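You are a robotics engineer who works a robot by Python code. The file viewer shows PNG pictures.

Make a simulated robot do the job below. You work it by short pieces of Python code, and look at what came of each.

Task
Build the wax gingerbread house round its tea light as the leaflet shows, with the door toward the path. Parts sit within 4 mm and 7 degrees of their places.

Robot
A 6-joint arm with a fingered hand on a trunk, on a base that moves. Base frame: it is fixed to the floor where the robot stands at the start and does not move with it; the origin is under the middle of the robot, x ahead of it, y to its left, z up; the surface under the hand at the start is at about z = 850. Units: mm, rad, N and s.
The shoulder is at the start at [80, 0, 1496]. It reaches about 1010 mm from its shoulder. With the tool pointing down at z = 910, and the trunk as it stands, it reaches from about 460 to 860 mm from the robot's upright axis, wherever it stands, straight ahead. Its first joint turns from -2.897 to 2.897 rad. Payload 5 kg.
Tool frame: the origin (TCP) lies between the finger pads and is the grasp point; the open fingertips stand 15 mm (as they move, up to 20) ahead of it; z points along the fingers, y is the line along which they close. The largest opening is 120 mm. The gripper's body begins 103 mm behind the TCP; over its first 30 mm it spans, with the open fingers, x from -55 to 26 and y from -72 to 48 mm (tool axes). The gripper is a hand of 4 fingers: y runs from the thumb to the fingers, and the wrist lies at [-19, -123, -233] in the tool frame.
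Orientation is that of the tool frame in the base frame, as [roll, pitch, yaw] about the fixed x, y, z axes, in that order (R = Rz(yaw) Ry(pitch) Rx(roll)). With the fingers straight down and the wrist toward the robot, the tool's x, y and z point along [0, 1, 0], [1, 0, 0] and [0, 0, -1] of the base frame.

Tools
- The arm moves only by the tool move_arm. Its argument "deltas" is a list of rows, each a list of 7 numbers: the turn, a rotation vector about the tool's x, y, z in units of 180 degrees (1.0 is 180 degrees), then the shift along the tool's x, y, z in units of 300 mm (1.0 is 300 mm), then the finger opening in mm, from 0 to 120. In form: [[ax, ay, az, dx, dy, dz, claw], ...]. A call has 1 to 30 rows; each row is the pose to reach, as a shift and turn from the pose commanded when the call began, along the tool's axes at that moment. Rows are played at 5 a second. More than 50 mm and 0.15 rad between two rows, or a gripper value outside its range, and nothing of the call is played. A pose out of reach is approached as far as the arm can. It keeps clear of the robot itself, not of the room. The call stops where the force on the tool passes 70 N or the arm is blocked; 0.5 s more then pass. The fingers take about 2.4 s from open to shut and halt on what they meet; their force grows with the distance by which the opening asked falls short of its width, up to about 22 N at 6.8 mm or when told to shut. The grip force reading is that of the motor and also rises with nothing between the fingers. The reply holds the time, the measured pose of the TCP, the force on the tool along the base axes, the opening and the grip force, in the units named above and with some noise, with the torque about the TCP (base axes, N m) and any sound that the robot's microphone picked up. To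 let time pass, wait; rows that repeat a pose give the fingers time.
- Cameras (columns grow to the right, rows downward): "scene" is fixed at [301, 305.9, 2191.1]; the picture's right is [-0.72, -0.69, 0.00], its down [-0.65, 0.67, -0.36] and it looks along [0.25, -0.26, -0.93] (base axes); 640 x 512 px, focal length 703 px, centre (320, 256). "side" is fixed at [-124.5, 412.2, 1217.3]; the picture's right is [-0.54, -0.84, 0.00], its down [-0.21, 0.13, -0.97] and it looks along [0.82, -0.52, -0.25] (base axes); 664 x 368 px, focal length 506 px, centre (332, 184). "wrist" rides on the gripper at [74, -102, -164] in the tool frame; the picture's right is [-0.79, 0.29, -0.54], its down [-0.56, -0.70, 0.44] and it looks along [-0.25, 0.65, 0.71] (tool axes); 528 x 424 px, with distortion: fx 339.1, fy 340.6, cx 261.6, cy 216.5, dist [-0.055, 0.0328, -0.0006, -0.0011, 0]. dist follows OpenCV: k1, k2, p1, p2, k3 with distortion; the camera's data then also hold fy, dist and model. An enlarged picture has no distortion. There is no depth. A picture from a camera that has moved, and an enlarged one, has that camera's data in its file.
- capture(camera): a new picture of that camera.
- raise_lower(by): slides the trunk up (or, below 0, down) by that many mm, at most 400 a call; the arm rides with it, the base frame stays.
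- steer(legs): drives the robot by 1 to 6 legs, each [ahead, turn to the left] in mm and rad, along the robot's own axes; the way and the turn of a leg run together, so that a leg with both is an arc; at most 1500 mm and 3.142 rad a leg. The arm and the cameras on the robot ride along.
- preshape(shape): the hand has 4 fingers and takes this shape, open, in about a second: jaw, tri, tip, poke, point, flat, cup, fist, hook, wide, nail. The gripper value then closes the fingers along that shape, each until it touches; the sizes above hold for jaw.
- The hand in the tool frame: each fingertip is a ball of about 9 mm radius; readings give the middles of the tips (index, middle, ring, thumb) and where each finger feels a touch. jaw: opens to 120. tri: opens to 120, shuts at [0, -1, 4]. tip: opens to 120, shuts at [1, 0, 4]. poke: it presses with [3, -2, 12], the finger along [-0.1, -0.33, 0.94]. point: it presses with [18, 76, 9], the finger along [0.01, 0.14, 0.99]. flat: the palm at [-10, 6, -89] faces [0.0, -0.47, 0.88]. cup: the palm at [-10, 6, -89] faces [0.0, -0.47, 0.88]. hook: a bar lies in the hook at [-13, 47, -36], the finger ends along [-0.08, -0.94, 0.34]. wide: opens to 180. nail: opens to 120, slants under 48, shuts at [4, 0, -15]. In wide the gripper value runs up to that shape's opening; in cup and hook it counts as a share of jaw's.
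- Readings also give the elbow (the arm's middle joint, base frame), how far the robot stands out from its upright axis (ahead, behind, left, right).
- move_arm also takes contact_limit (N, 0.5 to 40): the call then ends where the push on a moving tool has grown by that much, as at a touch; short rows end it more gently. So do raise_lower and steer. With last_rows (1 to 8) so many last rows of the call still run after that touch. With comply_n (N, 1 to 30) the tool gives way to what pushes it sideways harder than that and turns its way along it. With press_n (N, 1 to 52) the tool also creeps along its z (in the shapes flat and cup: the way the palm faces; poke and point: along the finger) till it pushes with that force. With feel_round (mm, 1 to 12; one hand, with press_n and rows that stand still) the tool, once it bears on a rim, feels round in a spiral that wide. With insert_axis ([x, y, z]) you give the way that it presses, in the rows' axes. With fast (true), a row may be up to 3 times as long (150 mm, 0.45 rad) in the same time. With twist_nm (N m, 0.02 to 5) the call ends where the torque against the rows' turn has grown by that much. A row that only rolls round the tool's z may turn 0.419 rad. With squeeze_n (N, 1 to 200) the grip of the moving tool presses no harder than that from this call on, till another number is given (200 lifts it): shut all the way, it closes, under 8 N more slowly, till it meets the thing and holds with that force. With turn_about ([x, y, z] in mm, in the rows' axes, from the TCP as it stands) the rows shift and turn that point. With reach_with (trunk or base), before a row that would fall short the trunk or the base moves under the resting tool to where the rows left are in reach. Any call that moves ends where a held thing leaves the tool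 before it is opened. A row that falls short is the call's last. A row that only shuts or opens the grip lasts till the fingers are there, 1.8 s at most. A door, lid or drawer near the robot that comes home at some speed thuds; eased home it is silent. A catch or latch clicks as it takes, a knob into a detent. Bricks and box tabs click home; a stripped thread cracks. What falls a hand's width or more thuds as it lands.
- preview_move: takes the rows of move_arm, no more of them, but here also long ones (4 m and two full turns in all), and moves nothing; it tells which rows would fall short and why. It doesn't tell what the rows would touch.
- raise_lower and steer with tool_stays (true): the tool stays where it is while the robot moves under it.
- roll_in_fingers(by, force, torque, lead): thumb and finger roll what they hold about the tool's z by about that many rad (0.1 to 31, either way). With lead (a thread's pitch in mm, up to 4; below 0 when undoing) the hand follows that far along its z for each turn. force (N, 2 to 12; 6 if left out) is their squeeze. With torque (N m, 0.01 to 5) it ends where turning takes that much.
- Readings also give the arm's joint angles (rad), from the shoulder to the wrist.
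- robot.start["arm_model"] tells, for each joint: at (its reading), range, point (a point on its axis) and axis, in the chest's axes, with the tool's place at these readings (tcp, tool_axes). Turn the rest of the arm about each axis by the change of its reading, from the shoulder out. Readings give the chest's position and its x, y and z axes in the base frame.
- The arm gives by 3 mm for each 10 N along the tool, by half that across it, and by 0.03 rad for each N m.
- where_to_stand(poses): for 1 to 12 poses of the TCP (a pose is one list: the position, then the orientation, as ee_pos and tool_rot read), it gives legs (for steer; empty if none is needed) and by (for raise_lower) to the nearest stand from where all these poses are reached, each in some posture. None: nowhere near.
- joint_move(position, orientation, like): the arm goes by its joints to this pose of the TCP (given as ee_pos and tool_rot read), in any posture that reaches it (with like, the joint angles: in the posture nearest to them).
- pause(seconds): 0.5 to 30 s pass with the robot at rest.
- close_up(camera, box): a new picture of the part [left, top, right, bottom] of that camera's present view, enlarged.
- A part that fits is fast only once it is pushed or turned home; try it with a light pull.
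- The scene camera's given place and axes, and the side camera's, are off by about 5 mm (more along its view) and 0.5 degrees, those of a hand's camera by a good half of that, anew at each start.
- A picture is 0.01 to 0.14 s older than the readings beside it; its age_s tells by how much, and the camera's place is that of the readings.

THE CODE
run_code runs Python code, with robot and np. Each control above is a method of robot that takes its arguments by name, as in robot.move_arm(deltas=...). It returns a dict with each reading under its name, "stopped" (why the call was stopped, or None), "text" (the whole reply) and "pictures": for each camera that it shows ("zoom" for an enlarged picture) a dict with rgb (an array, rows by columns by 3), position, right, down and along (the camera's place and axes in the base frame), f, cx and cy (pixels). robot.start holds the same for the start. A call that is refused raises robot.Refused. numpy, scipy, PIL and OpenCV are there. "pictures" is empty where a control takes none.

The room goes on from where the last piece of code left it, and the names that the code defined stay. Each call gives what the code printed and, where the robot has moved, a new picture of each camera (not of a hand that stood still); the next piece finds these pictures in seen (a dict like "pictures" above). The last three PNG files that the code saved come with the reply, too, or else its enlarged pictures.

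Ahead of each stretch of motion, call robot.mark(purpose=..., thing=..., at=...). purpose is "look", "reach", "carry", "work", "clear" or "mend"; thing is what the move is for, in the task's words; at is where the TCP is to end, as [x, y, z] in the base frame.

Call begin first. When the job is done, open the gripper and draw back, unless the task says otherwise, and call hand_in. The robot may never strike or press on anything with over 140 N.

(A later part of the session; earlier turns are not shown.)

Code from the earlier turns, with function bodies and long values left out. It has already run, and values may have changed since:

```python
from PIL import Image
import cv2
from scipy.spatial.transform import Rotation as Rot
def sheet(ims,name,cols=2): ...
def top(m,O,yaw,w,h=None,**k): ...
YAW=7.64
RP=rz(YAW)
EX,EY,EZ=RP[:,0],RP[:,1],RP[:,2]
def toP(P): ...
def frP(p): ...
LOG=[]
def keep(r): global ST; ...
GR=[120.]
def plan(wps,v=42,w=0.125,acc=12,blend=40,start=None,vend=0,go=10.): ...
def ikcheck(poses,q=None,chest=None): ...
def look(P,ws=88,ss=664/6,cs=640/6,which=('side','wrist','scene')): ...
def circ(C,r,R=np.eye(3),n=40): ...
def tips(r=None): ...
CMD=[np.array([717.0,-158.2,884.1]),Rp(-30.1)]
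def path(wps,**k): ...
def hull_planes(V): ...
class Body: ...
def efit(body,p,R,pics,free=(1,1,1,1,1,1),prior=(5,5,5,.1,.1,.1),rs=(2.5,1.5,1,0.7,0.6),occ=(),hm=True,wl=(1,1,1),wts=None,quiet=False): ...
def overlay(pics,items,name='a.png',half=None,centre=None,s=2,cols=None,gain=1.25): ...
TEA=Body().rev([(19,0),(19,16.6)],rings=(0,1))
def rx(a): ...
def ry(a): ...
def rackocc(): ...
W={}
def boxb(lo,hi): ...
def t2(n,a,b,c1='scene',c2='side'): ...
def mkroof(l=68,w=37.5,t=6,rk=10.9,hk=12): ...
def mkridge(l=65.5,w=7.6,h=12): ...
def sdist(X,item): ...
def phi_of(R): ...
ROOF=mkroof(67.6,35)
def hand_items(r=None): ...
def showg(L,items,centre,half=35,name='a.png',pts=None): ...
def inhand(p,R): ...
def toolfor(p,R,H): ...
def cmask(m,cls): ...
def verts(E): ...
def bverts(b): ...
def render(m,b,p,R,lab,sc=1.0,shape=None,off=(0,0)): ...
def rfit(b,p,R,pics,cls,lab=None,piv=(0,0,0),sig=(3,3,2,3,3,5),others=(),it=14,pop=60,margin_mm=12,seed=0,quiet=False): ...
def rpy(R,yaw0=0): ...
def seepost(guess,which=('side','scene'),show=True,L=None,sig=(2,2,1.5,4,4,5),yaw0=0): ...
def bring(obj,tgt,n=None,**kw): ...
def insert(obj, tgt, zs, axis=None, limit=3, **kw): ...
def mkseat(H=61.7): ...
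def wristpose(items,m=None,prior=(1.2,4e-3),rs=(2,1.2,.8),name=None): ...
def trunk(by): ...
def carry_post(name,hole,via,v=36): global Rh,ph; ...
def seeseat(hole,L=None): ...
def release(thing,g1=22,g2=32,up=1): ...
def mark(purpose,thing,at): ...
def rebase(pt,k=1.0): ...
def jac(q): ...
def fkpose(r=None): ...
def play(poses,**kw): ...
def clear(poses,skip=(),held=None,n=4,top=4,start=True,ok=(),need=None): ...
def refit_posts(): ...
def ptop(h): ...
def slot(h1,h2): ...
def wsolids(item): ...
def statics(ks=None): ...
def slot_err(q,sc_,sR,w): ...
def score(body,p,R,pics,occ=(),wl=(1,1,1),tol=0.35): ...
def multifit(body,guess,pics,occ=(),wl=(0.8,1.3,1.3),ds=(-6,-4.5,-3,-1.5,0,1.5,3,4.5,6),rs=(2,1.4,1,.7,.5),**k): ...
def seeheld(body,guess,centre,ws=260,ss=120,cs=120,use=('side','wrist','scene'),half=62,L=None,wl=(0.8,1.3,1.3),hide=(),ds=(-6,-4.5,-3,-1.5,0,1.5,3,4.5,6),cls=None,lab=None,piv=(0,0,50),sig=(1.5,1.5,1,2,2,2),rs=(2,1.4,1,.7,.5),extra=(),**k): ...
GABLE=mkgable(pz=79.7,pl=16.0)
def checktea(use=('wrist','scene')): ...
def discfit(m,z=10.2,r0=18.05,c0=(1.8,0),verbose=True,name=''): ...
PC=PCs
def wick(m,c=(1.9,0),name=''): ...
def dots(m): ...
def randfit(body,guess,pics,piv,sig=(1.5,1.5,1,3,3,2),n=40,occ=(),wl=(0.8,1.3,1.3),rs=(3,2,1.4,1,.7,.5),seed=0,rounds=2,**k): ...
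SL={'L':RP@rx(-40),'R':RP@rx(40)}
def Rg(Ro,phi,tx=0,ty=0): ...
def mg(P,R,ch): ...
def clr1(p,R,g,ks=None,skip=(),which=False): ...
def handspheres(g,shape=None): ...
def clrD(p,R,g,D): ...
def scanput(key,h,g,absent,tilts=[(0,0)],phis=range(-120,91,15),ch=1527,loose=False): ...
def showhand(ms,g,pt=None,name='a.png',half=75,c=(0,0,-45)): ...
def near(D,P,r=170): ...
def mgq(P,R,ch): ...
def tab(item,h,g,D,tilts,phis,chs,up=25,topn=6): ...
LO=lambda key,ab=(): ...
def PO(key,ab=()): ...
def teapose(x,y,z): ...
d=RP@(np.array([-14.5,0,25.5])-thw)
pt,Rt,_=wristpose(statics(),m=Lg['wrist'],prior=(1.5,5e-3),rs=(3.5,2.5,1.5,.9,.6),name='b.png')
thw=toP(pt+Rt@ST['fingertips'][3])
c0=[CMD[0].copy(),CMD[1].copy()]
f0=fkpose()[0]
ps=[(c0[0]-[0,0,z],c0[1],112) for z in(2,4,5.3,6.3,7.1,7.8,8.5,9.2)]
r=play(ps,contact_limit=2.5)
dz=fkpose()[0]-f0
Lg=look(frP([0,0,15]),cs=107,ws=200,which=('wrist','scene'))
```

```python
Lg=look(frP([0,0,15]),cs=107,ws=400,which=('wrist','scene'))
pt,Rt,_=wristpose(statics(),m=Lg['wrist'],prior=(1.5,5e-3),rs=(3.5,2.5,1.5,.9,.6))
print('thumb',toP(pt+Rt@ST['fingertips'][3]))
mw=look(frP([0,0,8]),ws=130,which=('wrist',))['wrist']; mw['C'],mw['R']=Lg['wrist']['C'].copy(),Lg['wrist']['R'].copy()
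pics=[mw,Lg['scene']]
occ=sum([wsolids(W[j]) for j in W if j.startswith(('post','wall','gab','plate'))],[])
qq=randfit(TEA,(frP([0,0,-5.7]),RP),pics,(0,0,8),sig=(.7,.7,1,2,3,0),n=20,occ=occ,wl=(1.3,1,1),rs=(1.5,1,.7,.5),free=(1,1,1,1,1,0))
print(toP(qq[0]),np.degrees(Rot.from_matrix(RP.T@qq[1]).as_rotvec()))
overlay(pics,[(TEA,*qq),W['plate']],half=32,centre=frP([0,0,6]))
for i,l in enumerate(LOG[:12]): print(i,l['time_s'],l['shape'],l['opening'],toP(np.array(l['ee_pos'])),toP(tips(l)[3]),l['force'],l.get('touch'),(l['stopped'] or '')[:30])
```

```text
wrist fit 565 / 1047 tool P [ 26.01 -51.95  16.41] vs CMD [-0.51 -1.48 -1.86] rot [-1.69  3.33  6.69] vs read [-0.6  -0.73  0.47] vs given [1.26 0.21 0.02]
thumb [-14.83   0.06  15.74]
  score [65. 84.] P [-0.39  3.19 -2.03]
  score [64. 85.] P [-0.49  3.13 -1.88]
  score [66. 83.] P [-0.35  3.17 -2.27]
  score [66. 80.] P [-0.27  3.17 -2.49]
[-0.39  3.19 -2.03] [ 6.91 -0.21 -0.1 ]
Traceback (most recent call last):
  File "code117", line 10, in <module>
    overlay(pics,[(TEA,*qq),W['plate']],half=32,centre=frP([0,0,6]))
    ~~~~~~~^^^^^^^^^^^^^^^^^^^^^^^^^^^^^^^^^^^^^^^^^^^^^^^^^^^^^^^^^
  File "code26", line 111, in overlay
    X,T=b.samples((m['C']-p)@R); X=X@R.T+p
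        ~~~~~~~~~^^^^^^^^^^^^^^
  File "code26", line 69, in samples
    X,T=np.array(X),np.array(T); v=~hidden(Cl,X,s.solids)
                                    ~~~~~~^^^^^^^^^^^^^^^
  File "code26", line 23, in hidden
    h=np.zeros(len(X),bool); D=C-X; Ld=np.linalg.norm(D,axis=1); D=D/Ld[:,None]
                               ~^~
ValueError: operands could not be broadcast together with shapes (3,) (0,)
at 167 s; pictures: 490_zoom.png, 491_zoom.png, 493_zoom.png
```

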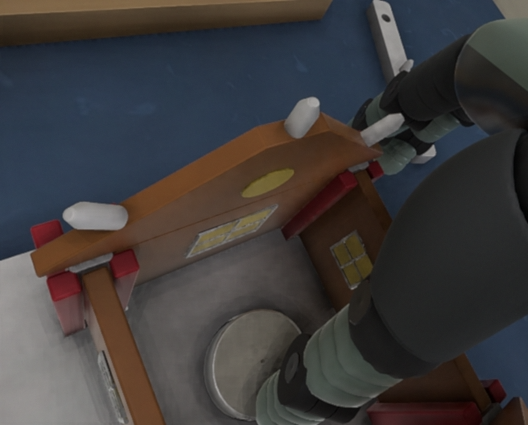

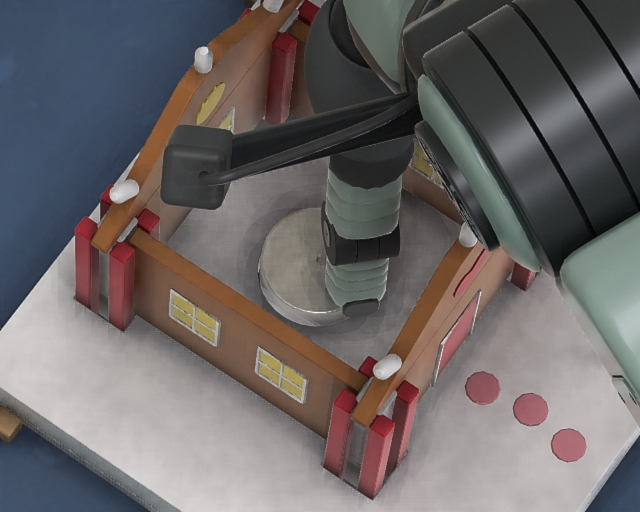

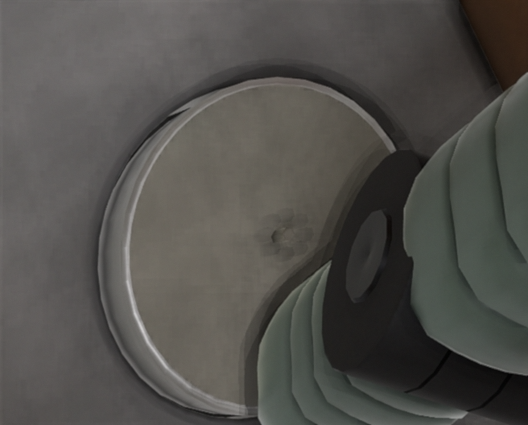

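```python
for i,l in enumerate(LOG[:12]): print(i,l['time_s'],l['shape'],l['opening'],toP(np.array(l['ee_pos'])),toP(tips(l)[3]),l['force'],l.get('touch'),(l['stopped'] or '')[:30])
print(TEA.revs)
RB_=Body(); RB_.ring([0,0,0],18.05); RB_.ring([0,0,0.3],19.0); RB_.solids.append(hull_planes(np.vstack([circ(np.array([0,0,z]),.1,np.eye(3),8) for z in(-5,-4)])))
REC=Body(); REC.ring([0,0,0],19.65); REC.solids=RB_.solids
overlay(pics,[(RB_,frP([0.4,0,10.2]),RP),(REC,frP([0,0,0]),RP)],half=26,centre=frP([0,0,6]),gain=1.6)
```

```text
0 0.9 tip 116.0 [-184.98 -268.14  218.34] [-254.77 -258.91  215.9 ] [0.5, 0.2, 1.3] None 
1 4.1 tip 49.7 [111.92 -70.21  46.24] [ 81.05 -51.9   42.88] [-0.9, 0.1, -0.7] None 
2 5.9 tip 50.1 [118.26 -68.86  -2.96] [ 87.38 -50.51  -5.99] [0.1, -0.7, 0.2] None 
3 7.6 tip 31.8 [116.83 -67.55  -6.86] [ 92.04 -53.82 -10.45] [0.1, 0.0, 0.2] [[1.1, 17.1, 5.2], None, None, [0.1, -18.9, 3.4]] 
4 10.5 tip 30.0 [ 1.81 -1.79 21.44] [-23.67  -5.12  18.23] [-0.3, -0.3, -0.9] [[0.9, 18.9, 4.2], None, None, [0.9, -17.7, 2.3]] 
5 11.3 tip 30.0 [-1.07 -0.68 16.54] [-26.55  -4.02  13.33] [-0.2, 0.8, 0.3] [[1.3, 18.6, 5.4], None, None, [1.4, -18.3, 2.9]] 
6 12.4 tip 30.0 [-0.13  0.3  12.44] [-25.61  -3.03   9.2 ] [0.0, -1.5, 2.2] [[1.5, 19.6, 6.5], None, None, [0.2, -18.1, 3.3]] 
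7 14.3 tip 50.8 [ 0.03 -0.03 13.44] [-34.69  -5.15   9.72] [0.7, -0.1, -0.4] None 
8 15.8 tip 50.7 [20.95  5.28 29.14] [-13.78   0.15  25.49] [-0.1, -0.1, -0.4] None 
9 17.5 tip 48.0 [20.51  5.03 22.34] [-13.67   0.29  18.5 ] [-1.0, 0.3, 2.4] [None, None, None, [0.8, -38.1, 14.5]] stopped in row 4: the force on
10 18.6 tip 49.7 [21.95  4.53 21.54] [-12.76   0.72  18.87] [-0.2, 0.2, 2.4] [None, None, None, [3.6, -39.0, 15.0]] 
11 19.6 tip 49.0 [23.26  4.45 30.14] [-10.2   -1.04  27.78] [0.5, -0.2, -0.4] None 
[(array([[19. ,  0. ],
       [19. , 16.6]]), array([0., 0., 0.]), array([[1., 0., 0.],
       [0., 1., 0.],
       [0., 0., 1.]]))]
at 167 s; pictures: a.png
```

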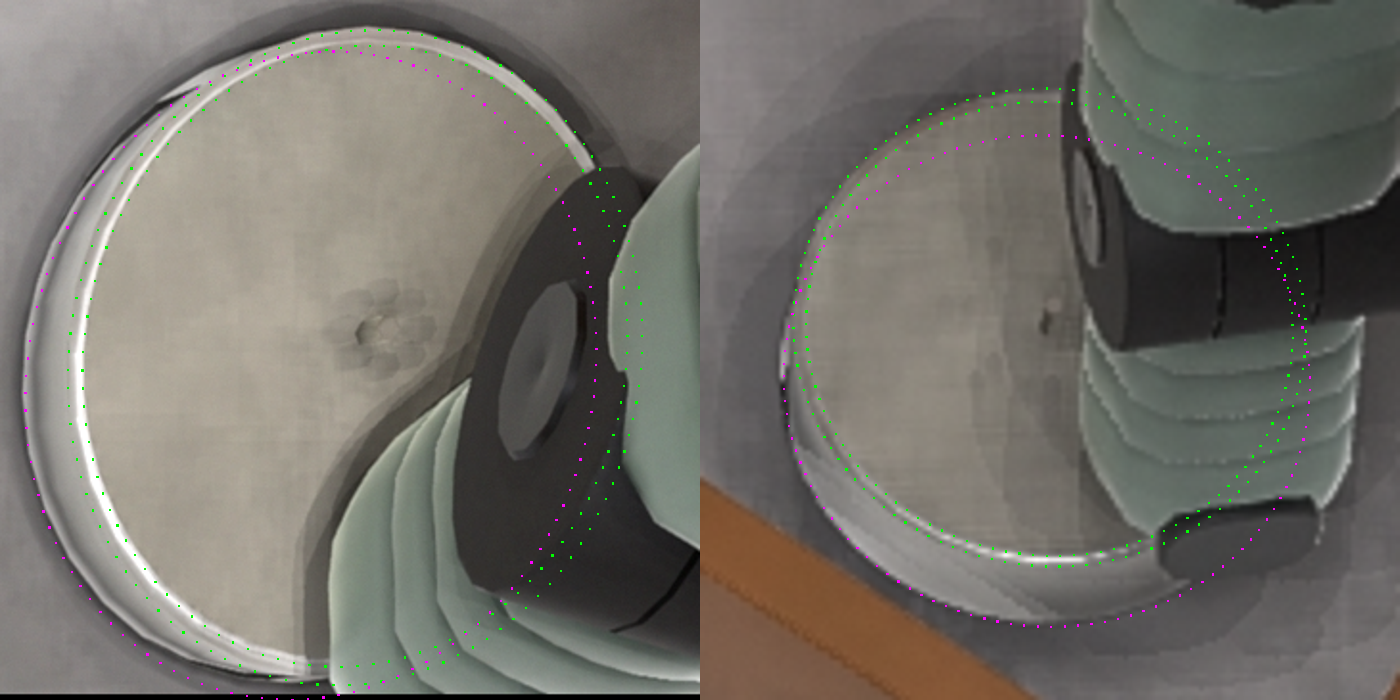

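```python
c0=[CMD[0].copy(),CMD[1].copy()]; f0=fkpose()[0]
ps=[(c0[0]-[0,0,z],c0[1],112) for z in(0.7,1.3,1.9,2.5)]
r=play(ps,contact_limit=2)
dz=fkpose()[0]-f0; print('moved',dz@RP, r['touch'] if 'touch' in r else None, r['wrist_torque'])
if r['stopped']: CMD[:]=[c0[0]+[0,0,dz[2]],c0[1]]
Lg=look(frP([0,0,15]),cs=107,ws=200,which=('wrist','scene'))
wick(Lg['scene'],(0.5,0)); discfit(Lg['scene'],c0=(0.6,0))
overlay([Lg['scene'],pics[1]],[(RB_,frP([0.4,0,10.2]),RP),(REC,frP([0,0,0]),RP)],half=26,centre=frP([0,0,6]),gain=1.6)
```

```text
rows 4 ik [0.0, 0.72, 0.01]
t 168.2 pos [ 624.7 -154.6  902.2] P [ 26.56 -52.32  15.44] phi -51.45 zdir [0.046, 0.104, -0.993] F [0.0, 0.4, 1.4] open 112.2 gf 0.1 stopped None
   tips [11.4, 65.2, 5.2] [-10.7, 65.2, 5.6] [0.0, -66.4, 2.8] chest [-1.5, -0.5, 1479.1] ['touch: [-, -, -, [-1.5, -65.6, 12.0]]', "joints allow a turn about the tool's z of: [2.094, -2.618]"]
   err vs cmd [ 0.29 -1.84 -0.33] [-1.82  3.47  4.37]
   fk err [ 1.13 -1.82  0.36] [-1.24  3.35  5.63]
moved [ 1.11 -0.4  -0.68] [None, None, None, [-1.5, -65.6, 12.0]] [0.09, 0.08, -0.04]
 wick x -0.72 y -1.39
 n 73 centre [0.61 0.2 ] tilt back -7.1 side 0.0 r 18.28 rms 0.11
at 168 s; pictures: scene, wrist, side, a.png
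```

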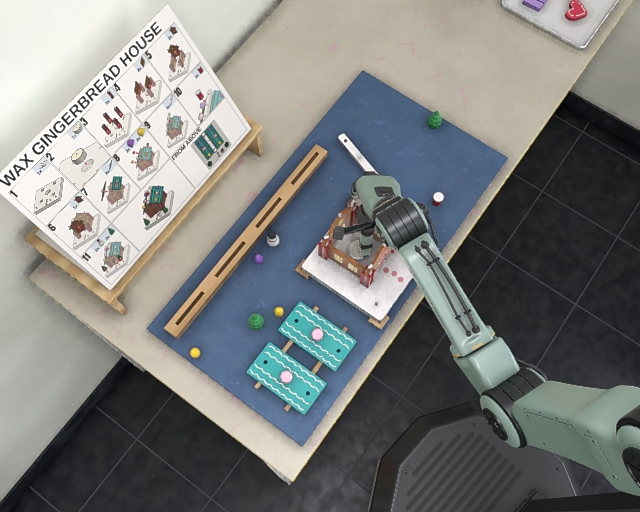

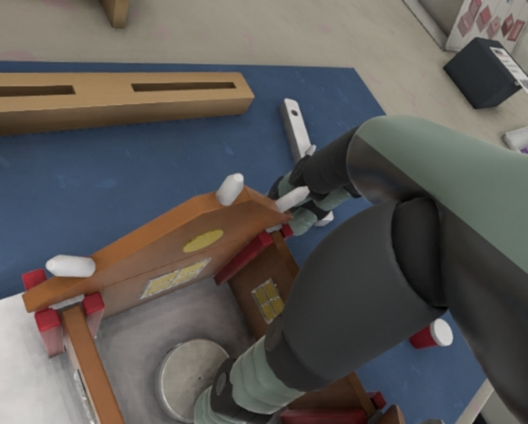

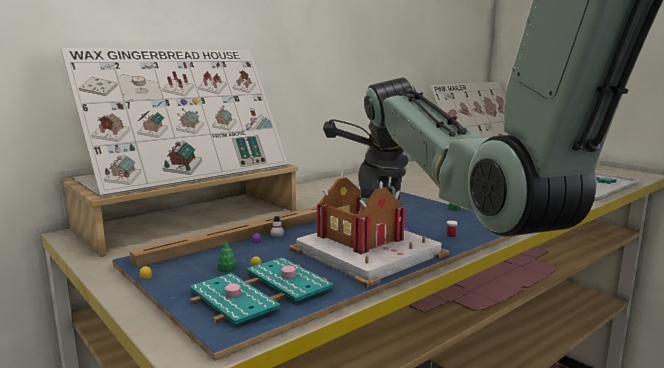

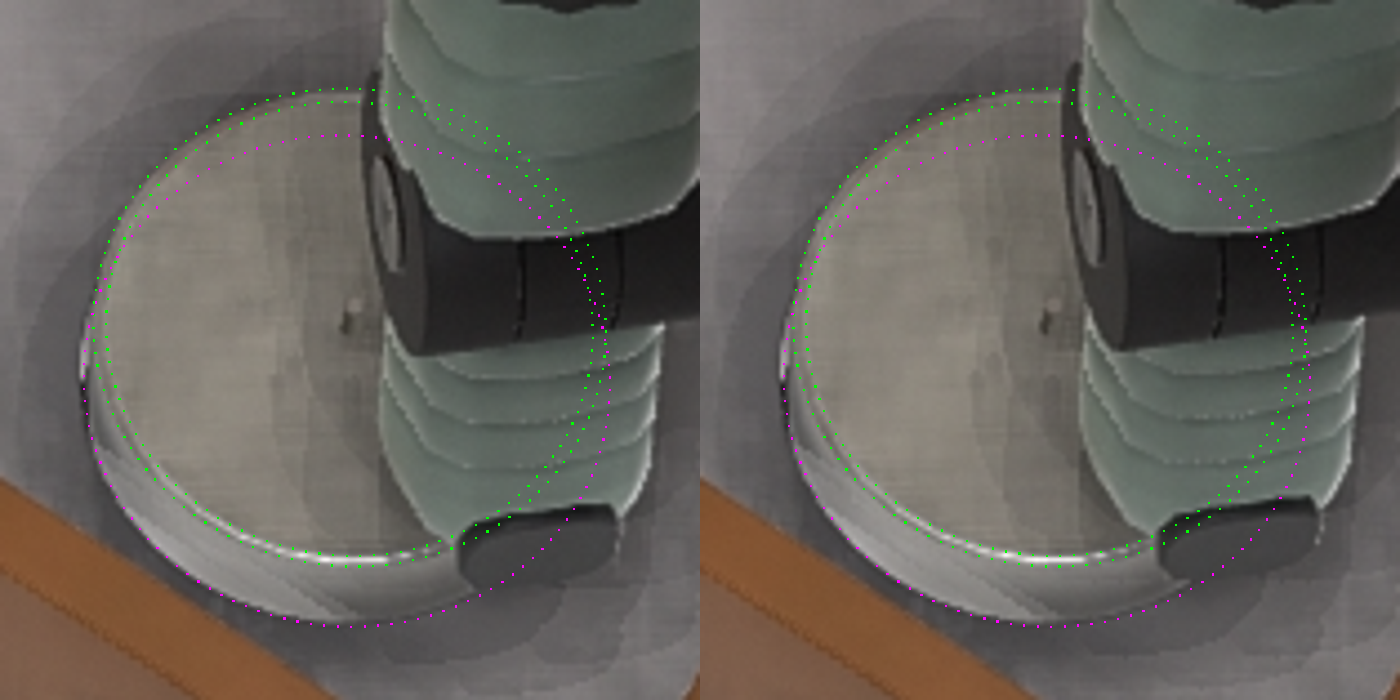

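```python
c0=[CMD[0].copy(),CMD[1].copy()]
r=play([(c0[0]+EX*x,c0[1],112) for x in(1,2.1,3.2)])
print(r['touch'])
Lg2=look(frP([0,0,15]),cs=107,ws=200,which=('wrist','scene'))
overlay([Lg2['scene'],Lg['scene']],[(RB_,frP([1.2,0,10.2]),RP),(REC,frP([0,0,0]),RP)],half=26,centre=frP([0,0,6]),gain=1.6)
def rimshift(m1,m2):
    a,b=[np.asarray(top(m,frP([1,0,10.2]),YAW,48,s=12,grid=0)).astype(np.float32).mean(2) for m in(m1,m2)]
    yy,xx=np.mgrid[:a.shape[0],:a.shape[1]]; X=24-(yy+.5)/12; Y=24-(xx+.5)/12; rr=np.hypot(X,Y); mk=((rr>16)&(rr<19.8)&(X*0.5+Y*0.85>4)).astype(np.uint8)
    M=np.eye(2,3,dtype=np.float32); cc,M=cv2.findTransformECC(a,b,M,cv2.MOTION_TRANSLATION,(3,100,1e-5),mk,3); print('rim shift x %.2f y %.2f cc %.2f'%(-M[1,2]/12,-M[0,2]/12,cc))
rimshift(Lg['scene'],Lg2['scene'])
```

```text
rows 3 ik [0.0, 0.73, 0.01]
t 169.0 pos [ 626.1 -154.4  902.1] P [ 27.97 -52.32  15.34] phi -51.42 zdir [0.043, 0.108, -0.993] F [-1.1, -0.4, 1.2] open 114.7 gf 0.0 stopped None
   tips [11.4, 65.2, 5.2] [-10.7, 65.2, 5.6] [0.0, -66.4, 2.8] chest [-1.7, -0.6, 1479.1] ['touch: [-, -, -, [-1.1, -67.2, 10.5]]', "joints allow a turn about the tool's z of: [2.094, -2.618]"]
   err vs cmd [-1.48 -2.07 -0.43] [0.95 6.33 4.78]
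   fk err [-0.9  -1.73 -1.38] [2.42 7.26 6.17]
[None, None, None, [-1.1, -67.2, 10.5]]
rim shift x 0.77 y 0.11 cc 0.92
at 169 s; pictures: scene, wrist, side, a.png
```

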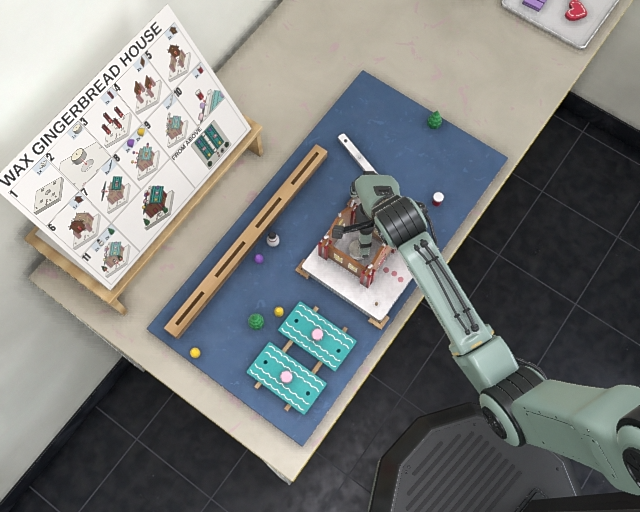

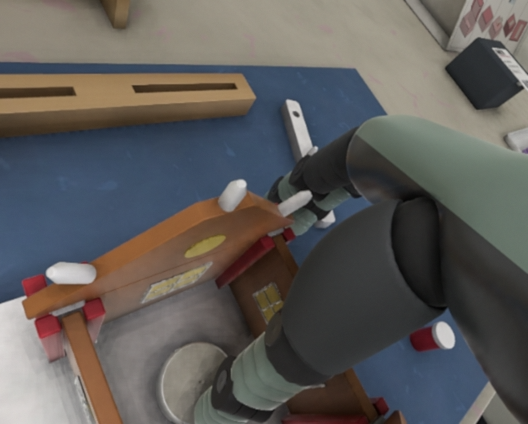

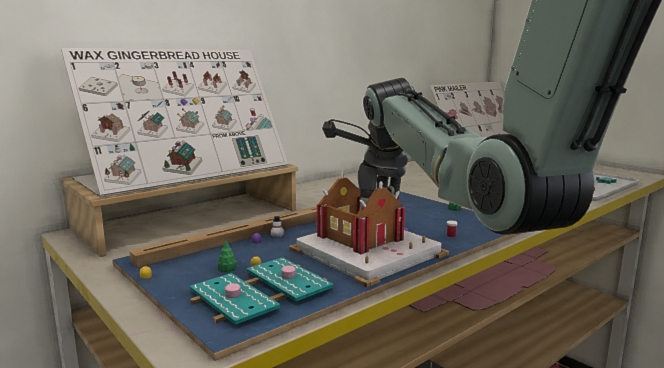

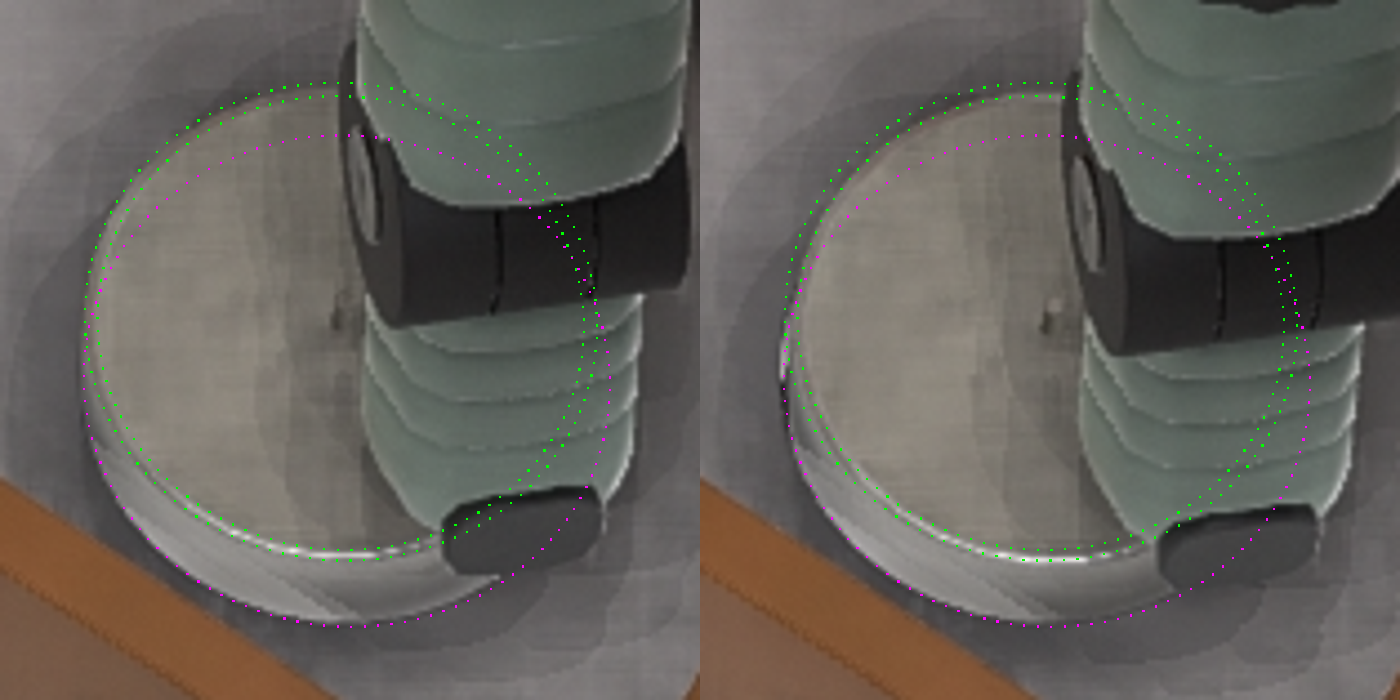

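```python
OFF=np.array([0,0.8,4.3])
FAST=dict(v=48,w=0.142,acc=17,go=30.)
def grasp_pose(item,h,phi,tx=-2.5,ty=0,off=OFF):
    b,p,Ro=item; R=Rg(Ro,phi,tx,ty); return p+Ro[:,2]*h-R@off,R
def pl(wps,start,g0,**k):
    g=GR[0]; GR[0]=g0
    try: return plan(wps,start=start,**{**FAST,**k})[1]
    finally: GR[0]=g
def steps(ps):
    P=[(CMD[0],CMD[1],GR[0])]+list(ps)
    for a,b in zip(P[:-1],P[1:]): print('  ',toP(b[0]).round(1),'d %.0f'%np.linalg.norm(b[0]-a[0]),'r %.3f'%np.linalg.norm(Rot.from_matrix(a[1].T@b[1]).as_rotvec()),'g %.0f'%b[2])
def slerp(Ra,Rb,t): return Ra@Rot.from_rotvec(Rot.from_matrix(Ra.T@Rb).as_rotvec()*t).as_matrix()
pg,Rg_=grasp_pose(W['roofR'],6+9.9,-10)
p0,R0=CMD
pre=[(p0+[0,0,2]-EX*0.6,R0,112),(p0+[0,0,8]-EX*0.6,R0,112)]
ps=pre+pl([(p0+[0,0,135],R0,100,40),(frP([-5,80,140]),slerp(R0,Rg_,0.6),30,60),(pg+[0,0,45],Rg_,30,35),(pg,Rg_,29)],(pre[-1][0],R0),112)
steps(ps); clear(ps,skip=('tea','roofR'),top=6); print(ikcheck(ps)[:3])
```

```text
[ 29.1 -50.5  17.8] d 2 r 0.000 g 112
   [ 29.1 -50.5  23.8] d 6 r 0.000 g 112
   [ 29.2 -50.5  32.3] d 8 r 0.000 g 111
   [ 29.3 -50.5  56.1] d 24 r 0.000 g 109
   [ 29.5 -50.5  95.3] d 39 r 0.000 g 105
   [ 27.4 -41.8 138.9] d 44 r 0.029 g 96
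   [ 17.1  -3.  146.9] d 41 r 0.132 g 75
   [  6.5  36.8 143. ] d 41 r 0.135 g 54
   [ -4.7  78.1 131.2] d 44 r 0.134 g 37
   [-15.2 116.5 109. ] d 46 r 0.115 g 30
   [-24.8 150.8  80.7] d 45 r 0.095 g 30
   [-32.  176.8  53.8] d 38 r 0.072 g 30
   [-34.6 186.   28.1] d 27 r 0.025 g 29
   [-34.9 187.   11.3] d 17 r 0.003 g 29
   [-34.9 187.    5.3] d 6 r 0.000 g 29
clear [('plate', 0.5), ('mat', 12.9), ('gabB', 13.2), ('wallR', 14.6), ('postFL', 17.5), ('postFR', 18.1)]
(np.float64(0.0), np.float64(0.38), np.float64(0.12))
at 169 s; pictures: none, as the robot has not moved
```

```python
mark('reach','roof panel',pg)
T0=ST['time_s']+0.4
r=play(ps,squeeze_n=200)
mT=look(PC+[0,0,10],which=('scene',))['scene']; wick(mT,(1.3,0)); discfit(mT)
Lp=look(W['roofR'][1]+[0,0,15],ws=330,ss=110,cs=107)
pt,Rt,_=wristpose([W['roofR'],W['roofL'],W['yM']],m=Lp['wrist'],prior=(1.5,5e-3),rs=(3.5,2.5,1.5,.9,.6))
print('knob in tool',(W['roofR'][1]+[0,0,15.9]-pt)@Rt)
overlay([Lp[c] for c in('side','wrist','scene')],[W['roofR']],half=70,centre=W['roofR'][1]+[0,0,10])
```

```text
rows 15 ik [0.0, 0.38, 0.12]
t 172.5 pos [532.5  73.5 892.2] P [-33.74 186.2    5.44] phi -9.88 zdir [0.044, -0.007, -0.999] F [0.4, 0.6, 2.8] open 28.1 gf 0.1 stopped None
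   tips [11.7, 24.1, 5.0] [-11.0, 23.3, 4.9] [-0.2, -24.0, 2.9] chest [-1.7, -0.6, 1479.1] ['touch: [-, -, -, [5.1, -28.0, 15.1]]', "joints allow a turn about the tool's z of: [1.571, -2.094]"]
   err vs cmd [ 1.25 -0.63  0.15] [ 0.96 -1.    2.51]
   fk err [ 0.75 -1.05 -0.57] [ 1.67 -0.31  2.77]
 wick x 1.45 y -0.19
 n 180 centre [1.02 0.33] tilt back -1.7 side 0.7 r 18.27 rms 0.04
wrist fit 255 / 460 tool P [-33.48 186.07   4.9 ] vs CMD [ 1.41 -0.92 -0.39] rot [-8.05  0.38 -0.57] vs read [ 0.26 -0.13 -0.55] vs given [2.05 0.61 0.98]
knob in tool [ 0.69 -0.74  3.83]
at 172 s; pictures: scene, wrist, side, a.png
```

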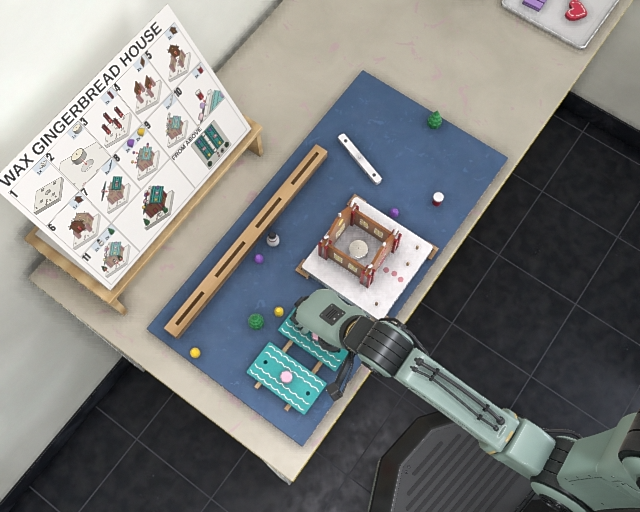

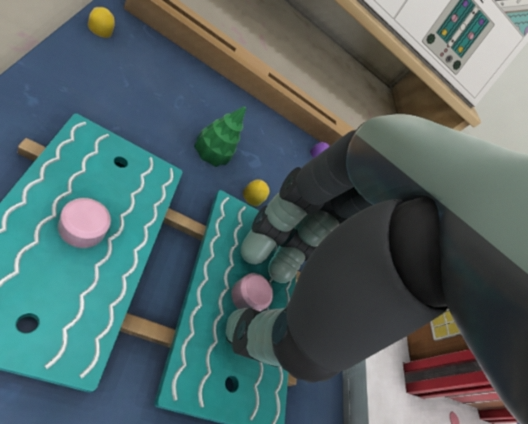

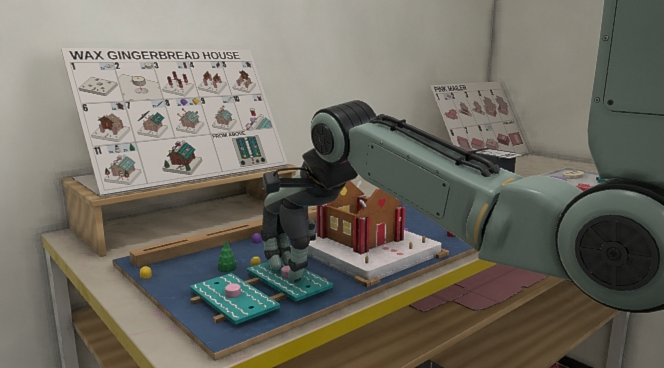

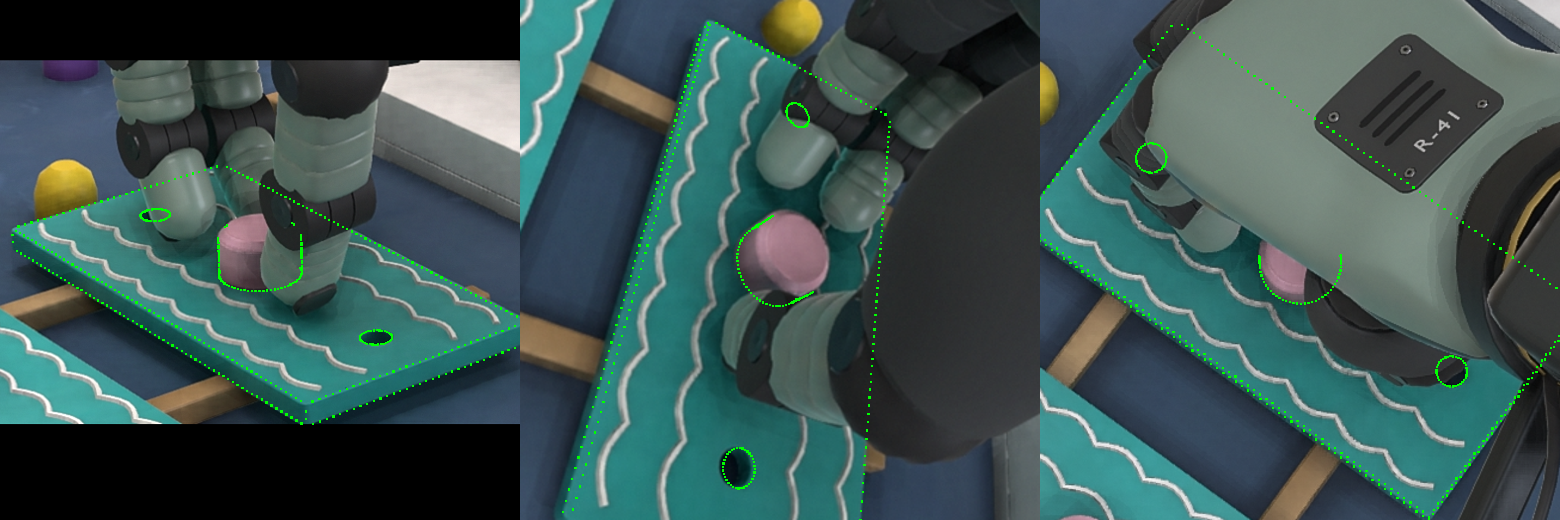

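```python
R1=Rg(RP,-10,-1,0); p1=CMD[0]+Rt@[0.7,-1.5,0]+[0,0,0.6]
r=play([(p1,R1,0),(p1,R1,0),(p1,R1,0)],squeeze_n=11)
Lh_=look(frP([0,0,70]),ss=130,cs=107,which=('side','scene')); pics=[Lh_['side'],Lh_['scene']]
def pegbody(l): return Body().rev([(2.9,0),(2.9,l-3.5),(1.3,l)],rings=(2,))
PEG={}
for k in('gabB','gabF'):
    for j,(pr_,c,R) in enumerate(GABLE.revs):
        nm=k[3]+'TLR'[j]; b=pegbody(pr_[-1,1]); Rw=RP@R
        qq=efit(b,W[k][1]+W[k][2]@c,Rw,pics,free=(1,1,1,0,0,0),rs=(1.2,.8,.6,.5),quiet=True,hm=False); PEG[nm]=[b,*qq]
        print(nm,'base',toP(qq[0]),'was',toP(W[k][1]+W[k][2]@c),score(b,*qq,pics).round())
overlay(pics,list(PEG.values()),half=(85,55),centre=frP([0,0,95]))
```

```text
rows 3 ik [0.0, 0.61, 0.04]
t 173.6 pos [531.4  73.6 892.1] P [-34.81 186.45   5.34] phi -9.99 zdir [0.018, -0.001, -1.0] F [-0.4, 0.1, -0.4] open 14.2 gf 7.7 stopped None
   tips [11.0, 12.2, 5.2] [-11.3, 16.1, 4.0] [0.0, -17.2, 2.6] chest [-1.2, -0.4, 1479.1] ['mean force: [-0.35, -0.11, 0.13]', 'touch: [[5.7, 7.8, 5.1], [-7.8, 8.6, 4.2], -, [-0.8, -10.1, 5.4]]', "joints allow a turn about the tool's z of: [1.571, -2.094]"]
   err vs cmd [ 1.62 -1.28 -0.47] [ 1.99 -0.22  0.21]
   fk err [ 0.66 -1.76 -1.23] [ 0.49 -0.5   2.05]
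BT base [ 49.7    0.7  105.33] was [ 49.77   0.34 105.68] [ 0. 33.]
BL base [49.56 38.14 80.06] was [49.58 38.99 80.25] [ 0. 39.]
BR base [ 49.96 -36.71  79.59] was [ 49.98 -38.21  80.1 ] [32. 38.]
FT base [-49.41  -0.74 102.66] was [-49.84   0.17 106.1 ] [ 0. 32.]
FL base [-50.35  37.72  79.76] was [-50.44  38.92  80.83] [51. 37.]
FR base [-49.26 -37.42  79.95] was [-49.28 -38.27  80.38] [ 1. 35.]
at 174 s; pictures: scene, wrist, side, a.png
```

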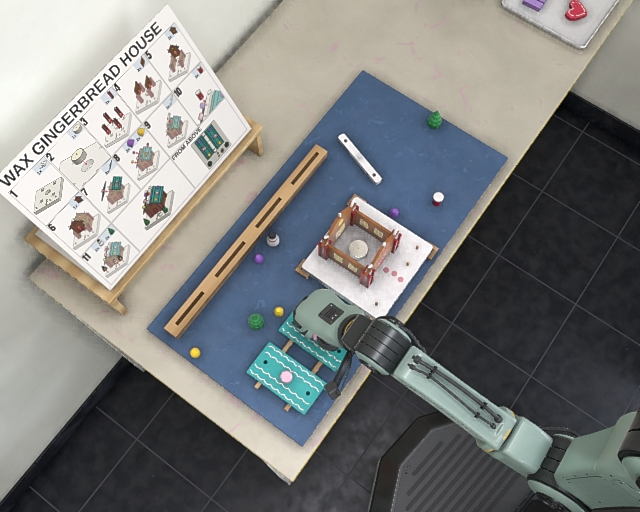

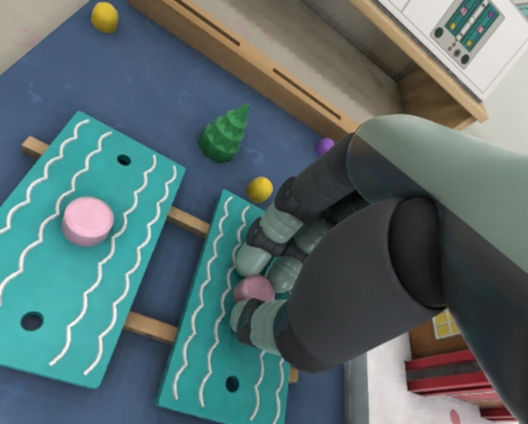

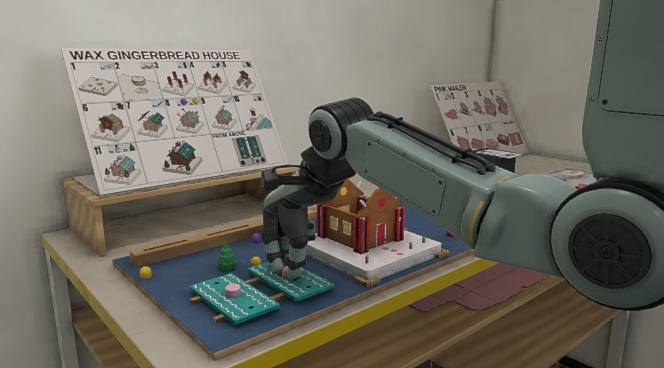

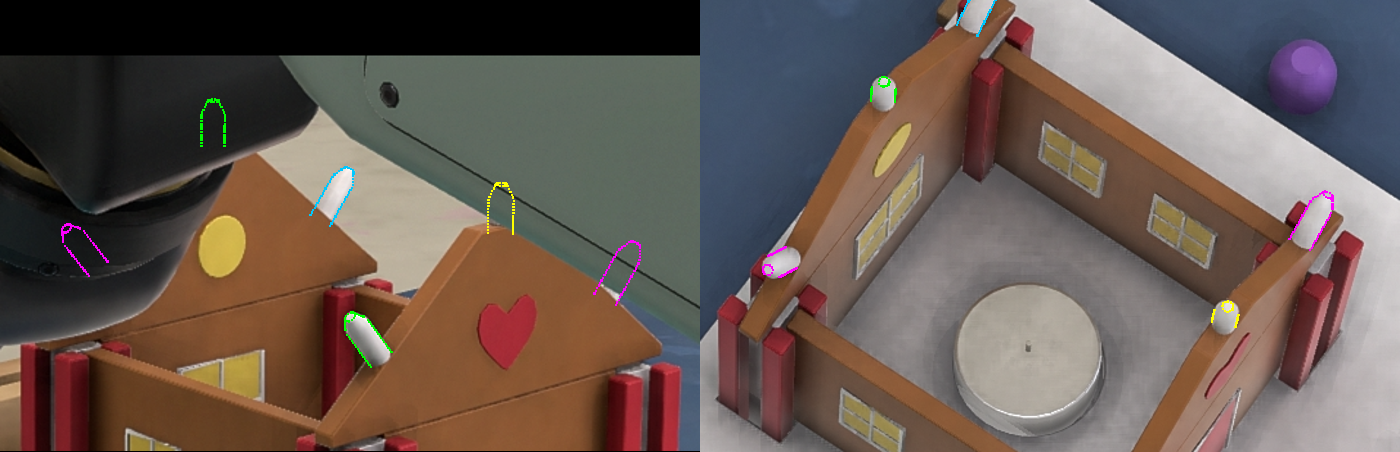

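```python
PB={'BL':frP([49.6,38.35,80.25]),'BR':frP([49.95,-37.4,80.25]),'FL':frP([-50.35,38.2,80.25]),'FR':frP([-49.3,-37.7,80.25])}
def rooftarget(s):
    ex=PB['B'+s]-PB['F'+s]; ex/=np.linalg.norm(ex); n=SL[s][:,2]; n=n-ex*(n@ex); n/=np.linalg.norm(n)
    return (PB['B'+s]+PB['F'+s])/2,np.c_[ex,np.cross(n,ex),n]
Lp=look(W['roofR'][1]+[0,0,15],ws=330,ss=110,cs=107,which=('side','scene'))
q=efit(ROOF,W['roofR'][1],W['roofR'][2],[Lp['side'],Lp['scene']],rs=(2.5,1.5,1,.6),wl=(.8,1.3,1.3))
W.pop('roofR'); H=inhand(*q); print('in hand',H[0])
tp,tR=rooftarget('R'); n=tR[:,2]
def tl(p,R): return toolfor(p,R,H)
p0,R0=CMD
pre=[(p0+[0,0,1.5],R0,0),(p0+[0,0,9],R0,0)]
wps=[(*tl(frP([-22,165,100]),slerp(q[1],tR,0.15)),0,60),(*tl(frP([0,60,158]),slerp(q[1],tR,0.55)),0,50),(*tl(frP([0,-48,142]),slerp(q[1],tR,0.95)),0,35),(*tl(tp+n*40,tR),0,15),(*tl(tp+n*20.5,tR),0)]
ps=pre+pl(wps,(pre[-1][0],R0),0,acc=15)
steps(ps); clear(ps,held=(ROOF,*H,14),top=8); print(ikcheck(ps)[:3])
```

```text
fit P [-35.15 186.91 -14.54] rot deg (plate axes) [-0.86 -0.32  0.07] ['side 177/224', 'scene 122/200']
in hand [-0.83  0.9  20.37]
   [-36.2 187.9   7.3] d 2 r 0.000 g 0
   [-36.2 187.9  14.8] d 8 r 0.000 g 0
   [-35.3 186.2  22.6] d 8 r 0.008 g 0
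   [-32.5 181.2  44.5] d 23 r 0.022 g 0
   [-27.9 171.7  80.3] d 37 r 0.039 g 0
   [-20.7 147.8 119.9] d 47 r 0.075 g 0
   [-12.5 110.6 147.7] d 47 r 0.100 g 0
   [ -5.   67.8 166.1] d 47 r 0.110 g 0
   [ -1.3  21.  170.9] d 47 r 0.119 g 0
   [ -1.  -24.2 164.4] d 46 r 0.114 g 0
   [ -0.9 -58.5 152.9] d 36 r 0.086 g 0
   [ -0.6 -71.8 131.3] d 25 r 0.034 g 0
   [ -0.6 -66.9 116.4] d 16 r 0.006 g 0
   [ -0.6 -63.3 112. ] d 6 r 0.000 g 0
clear [('held-mat', 6.9), ('held-gabF', 10.0), ('held-gabB', 10.1), ('mat', 14.4), ('held-yM', 15.1), ('held-postFR', 16.7), ('held-postBR', 16.9), ('held-wallR', 23.2)]
(np.float64(0.0), np.float64(0.27), np.float64(0.18))
at 174 s; pictures: 515_zoom.png, 516_zoom.png
```

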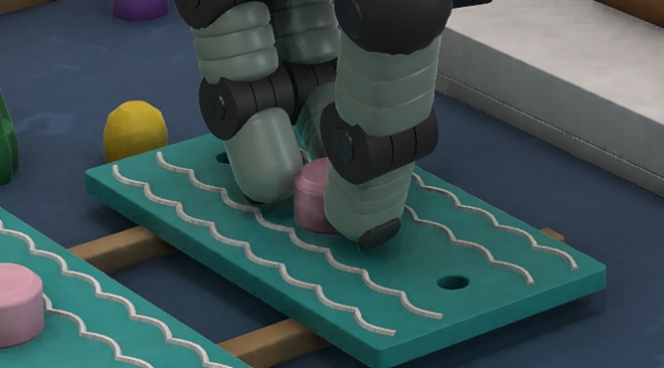

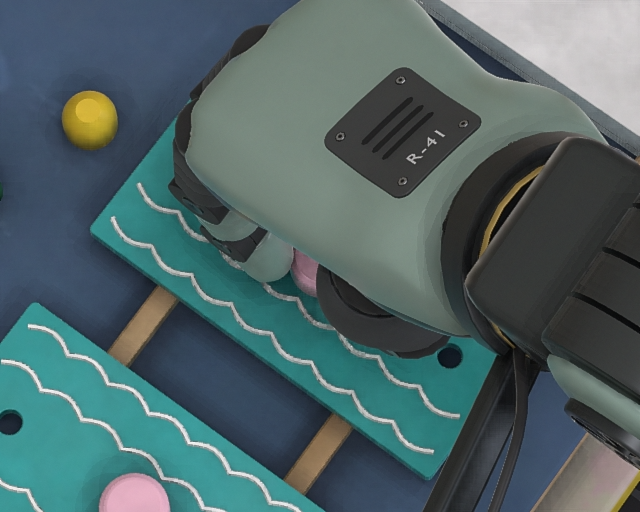

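```python
print(len(GABLE.solids))
for nm,it in PEG.items():
    Xb=np.array(ROOF.X)@H[1].T+H[0]; print(nm,round(min(sdist(Xb@R.T+p,it).min() for p,R,g in ps),1),end='; ')
mark('carry','roof panel',tl(tp,tR)[0])
r=play(ps)
guess=(CMD[0]+CMD[1]@H[0],CMD[1]@H[1])
q,L=seeheld(ROOF,guess,guess[0],half=85,ss=130,cs=110,ws=380,ds=(-2,0,2),extra=[W['gabF'],W['gabB']])
def hole_err(q,tp,tR,w=49.9):
    e=[((q[0]+q[1]@[s*w,0,0])-tp)@tR-[s*w,0,0] for s in(-1,1)]; print('holes (x, slope, normal): front',e[0],'back',e[1],'rot',np.degrees(Rot.from_matrix(tR.T@q[1]).as_rotvec()))
hole_err(q,tp,tR)
```

```text
5
BT 19.6; BL 40.1; BR 11.4; FT 21.3; FL 40.1; FR 10.9; rows 14 ik [0.0, 0.27, 0.18]
t 176.8 pos [ 599.6 -171.2  997.2] P [ -0.57 -65.35 110.44] phi -7.92 zdir [0.007, 0.653, -0.758] F [-0.1, 0.4, -1.0] open 13.6 gf 11.0 stopped None
   tips [11.0, 12.2, 5.2] [-10.7, 14.8, 4.3] [1.1, -17.3, 3.2] chest [-1.1, -0.9, 1479.1] ['touch: [[6.8, 7.9, 5.6], [-7.1, 9.1, 6.1], -, [-0.1, -9.8, 5.0]]', "joints allow a turn about the tool's z of: [1.222, -1.047]"]
   err vs cmd [ 0.29 -2.07 -1.59] [0.42 3.37 0.08]
   fk err [ 0.28 -1.82 -1.3 ] [0.72 2.68 0.04]
wrist fit 816 / 1082 tool P [ -0.03 -62.76 109.7 ] vs CMD [ 0.54  0.51 -2.33] rot [-2.88  3.18 -2.15] vs read [ 0.53  2.59 -0.74] vs given [ 0.79  2.58 -1.02]
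  start 2 score [ 57. 112. 282.] P [ -0.65 -49.52  95.91]
  start 0 score [ 45. 123. 283.] P [ -0.71 -49.47  96.1 ]
  start -2 score [ 44. 124. 283.] P [ -0.71 -49.46  96.11]
holes (x, slope, normal): front [-0.95  3.31 20.44] back [-1.08 -1.51 18.94] rot [ 2.12  0.81 -2.78]
at 177 s; pictures: scene, wrist, side, a.png
```

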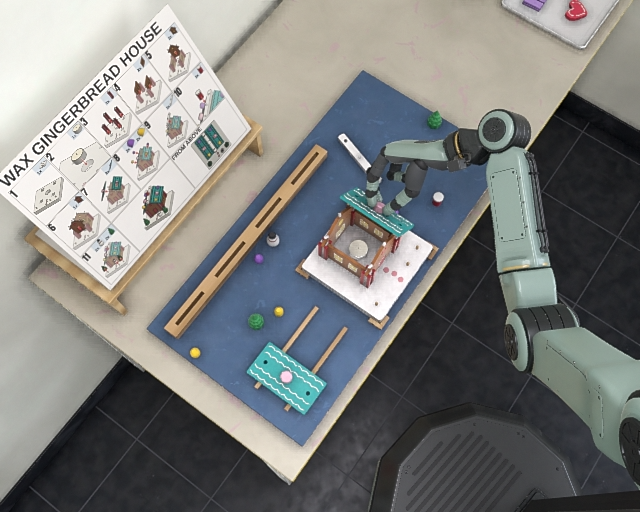

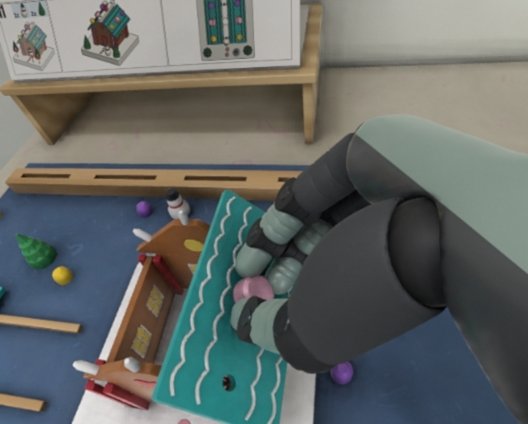

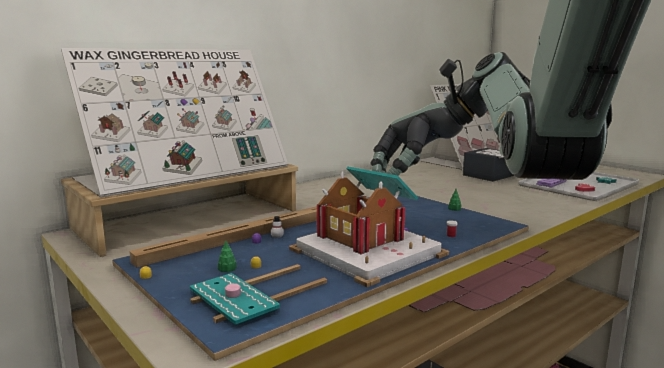

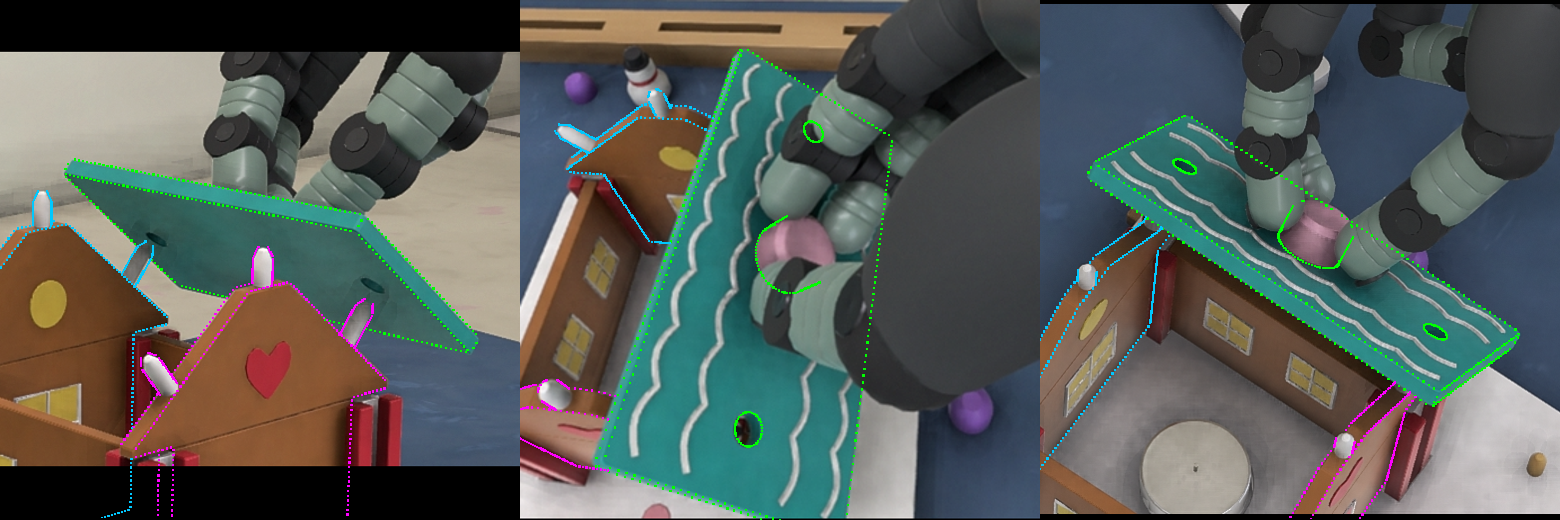

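```python
for s in(-1,1): ROOF.ring([s*49.9,0,0],4.1)
pics=[L['side'],L['scene']]; occ=sum([wsolids(W[k]) for k in W if k.startswith(('post','wall','gab'))],[])
for m in pics: m['hm']=np.zeros(m['rgb'].shape[:2],bool)
q2=randfit(ROOF,q,pics,(0,0,3),sig=(.8,.8,.8,1,.7,.7),n=15,occ=occ,rs=(1.5,1,.7,.5))
hole_err(q2,tp,tR)
PG={k:[pegbody(15.3),PB[k],SL[k[1]]] for k in PB}
overlay(pics,[(ROOF,*q2),PG['BR'],PG['FR']],half=(75,50),centre=q2[0],gain=1.7)
ims=[]
for m in pics+[L['wrist']]:
  for s in(-1,1):
    overlay([m],[(ROOF,*q2),PG['BR'],PG['FR']],'t.png',half=16,centre=q2[0]+q2[1]@[s*49.9,0,-2],gain=2); ims.append(Image.open('t.png').resize((460,460)).copy())
sheet([ims[i] for i in(0,2,4,1,3,5)],'b.png',3)
```

```text
score [233. 265.] P [ -0.5  -49.36  95.71]
  score [233. 265.] P [ -0.5  -49.36  95.71]
  score [233. 265.] P [ -0.5  -49.36  95.71]
  score [233. 264.] P [ -0.5  -49.36  95.71]
holes (x, slope, normal): front [-0.79  3.42 20.22] back [-0.94 -1.64 18.66] rot [ 2.71  0.83 -2.93]
at 177 s; pictures: a.png, t.png, b.png
```

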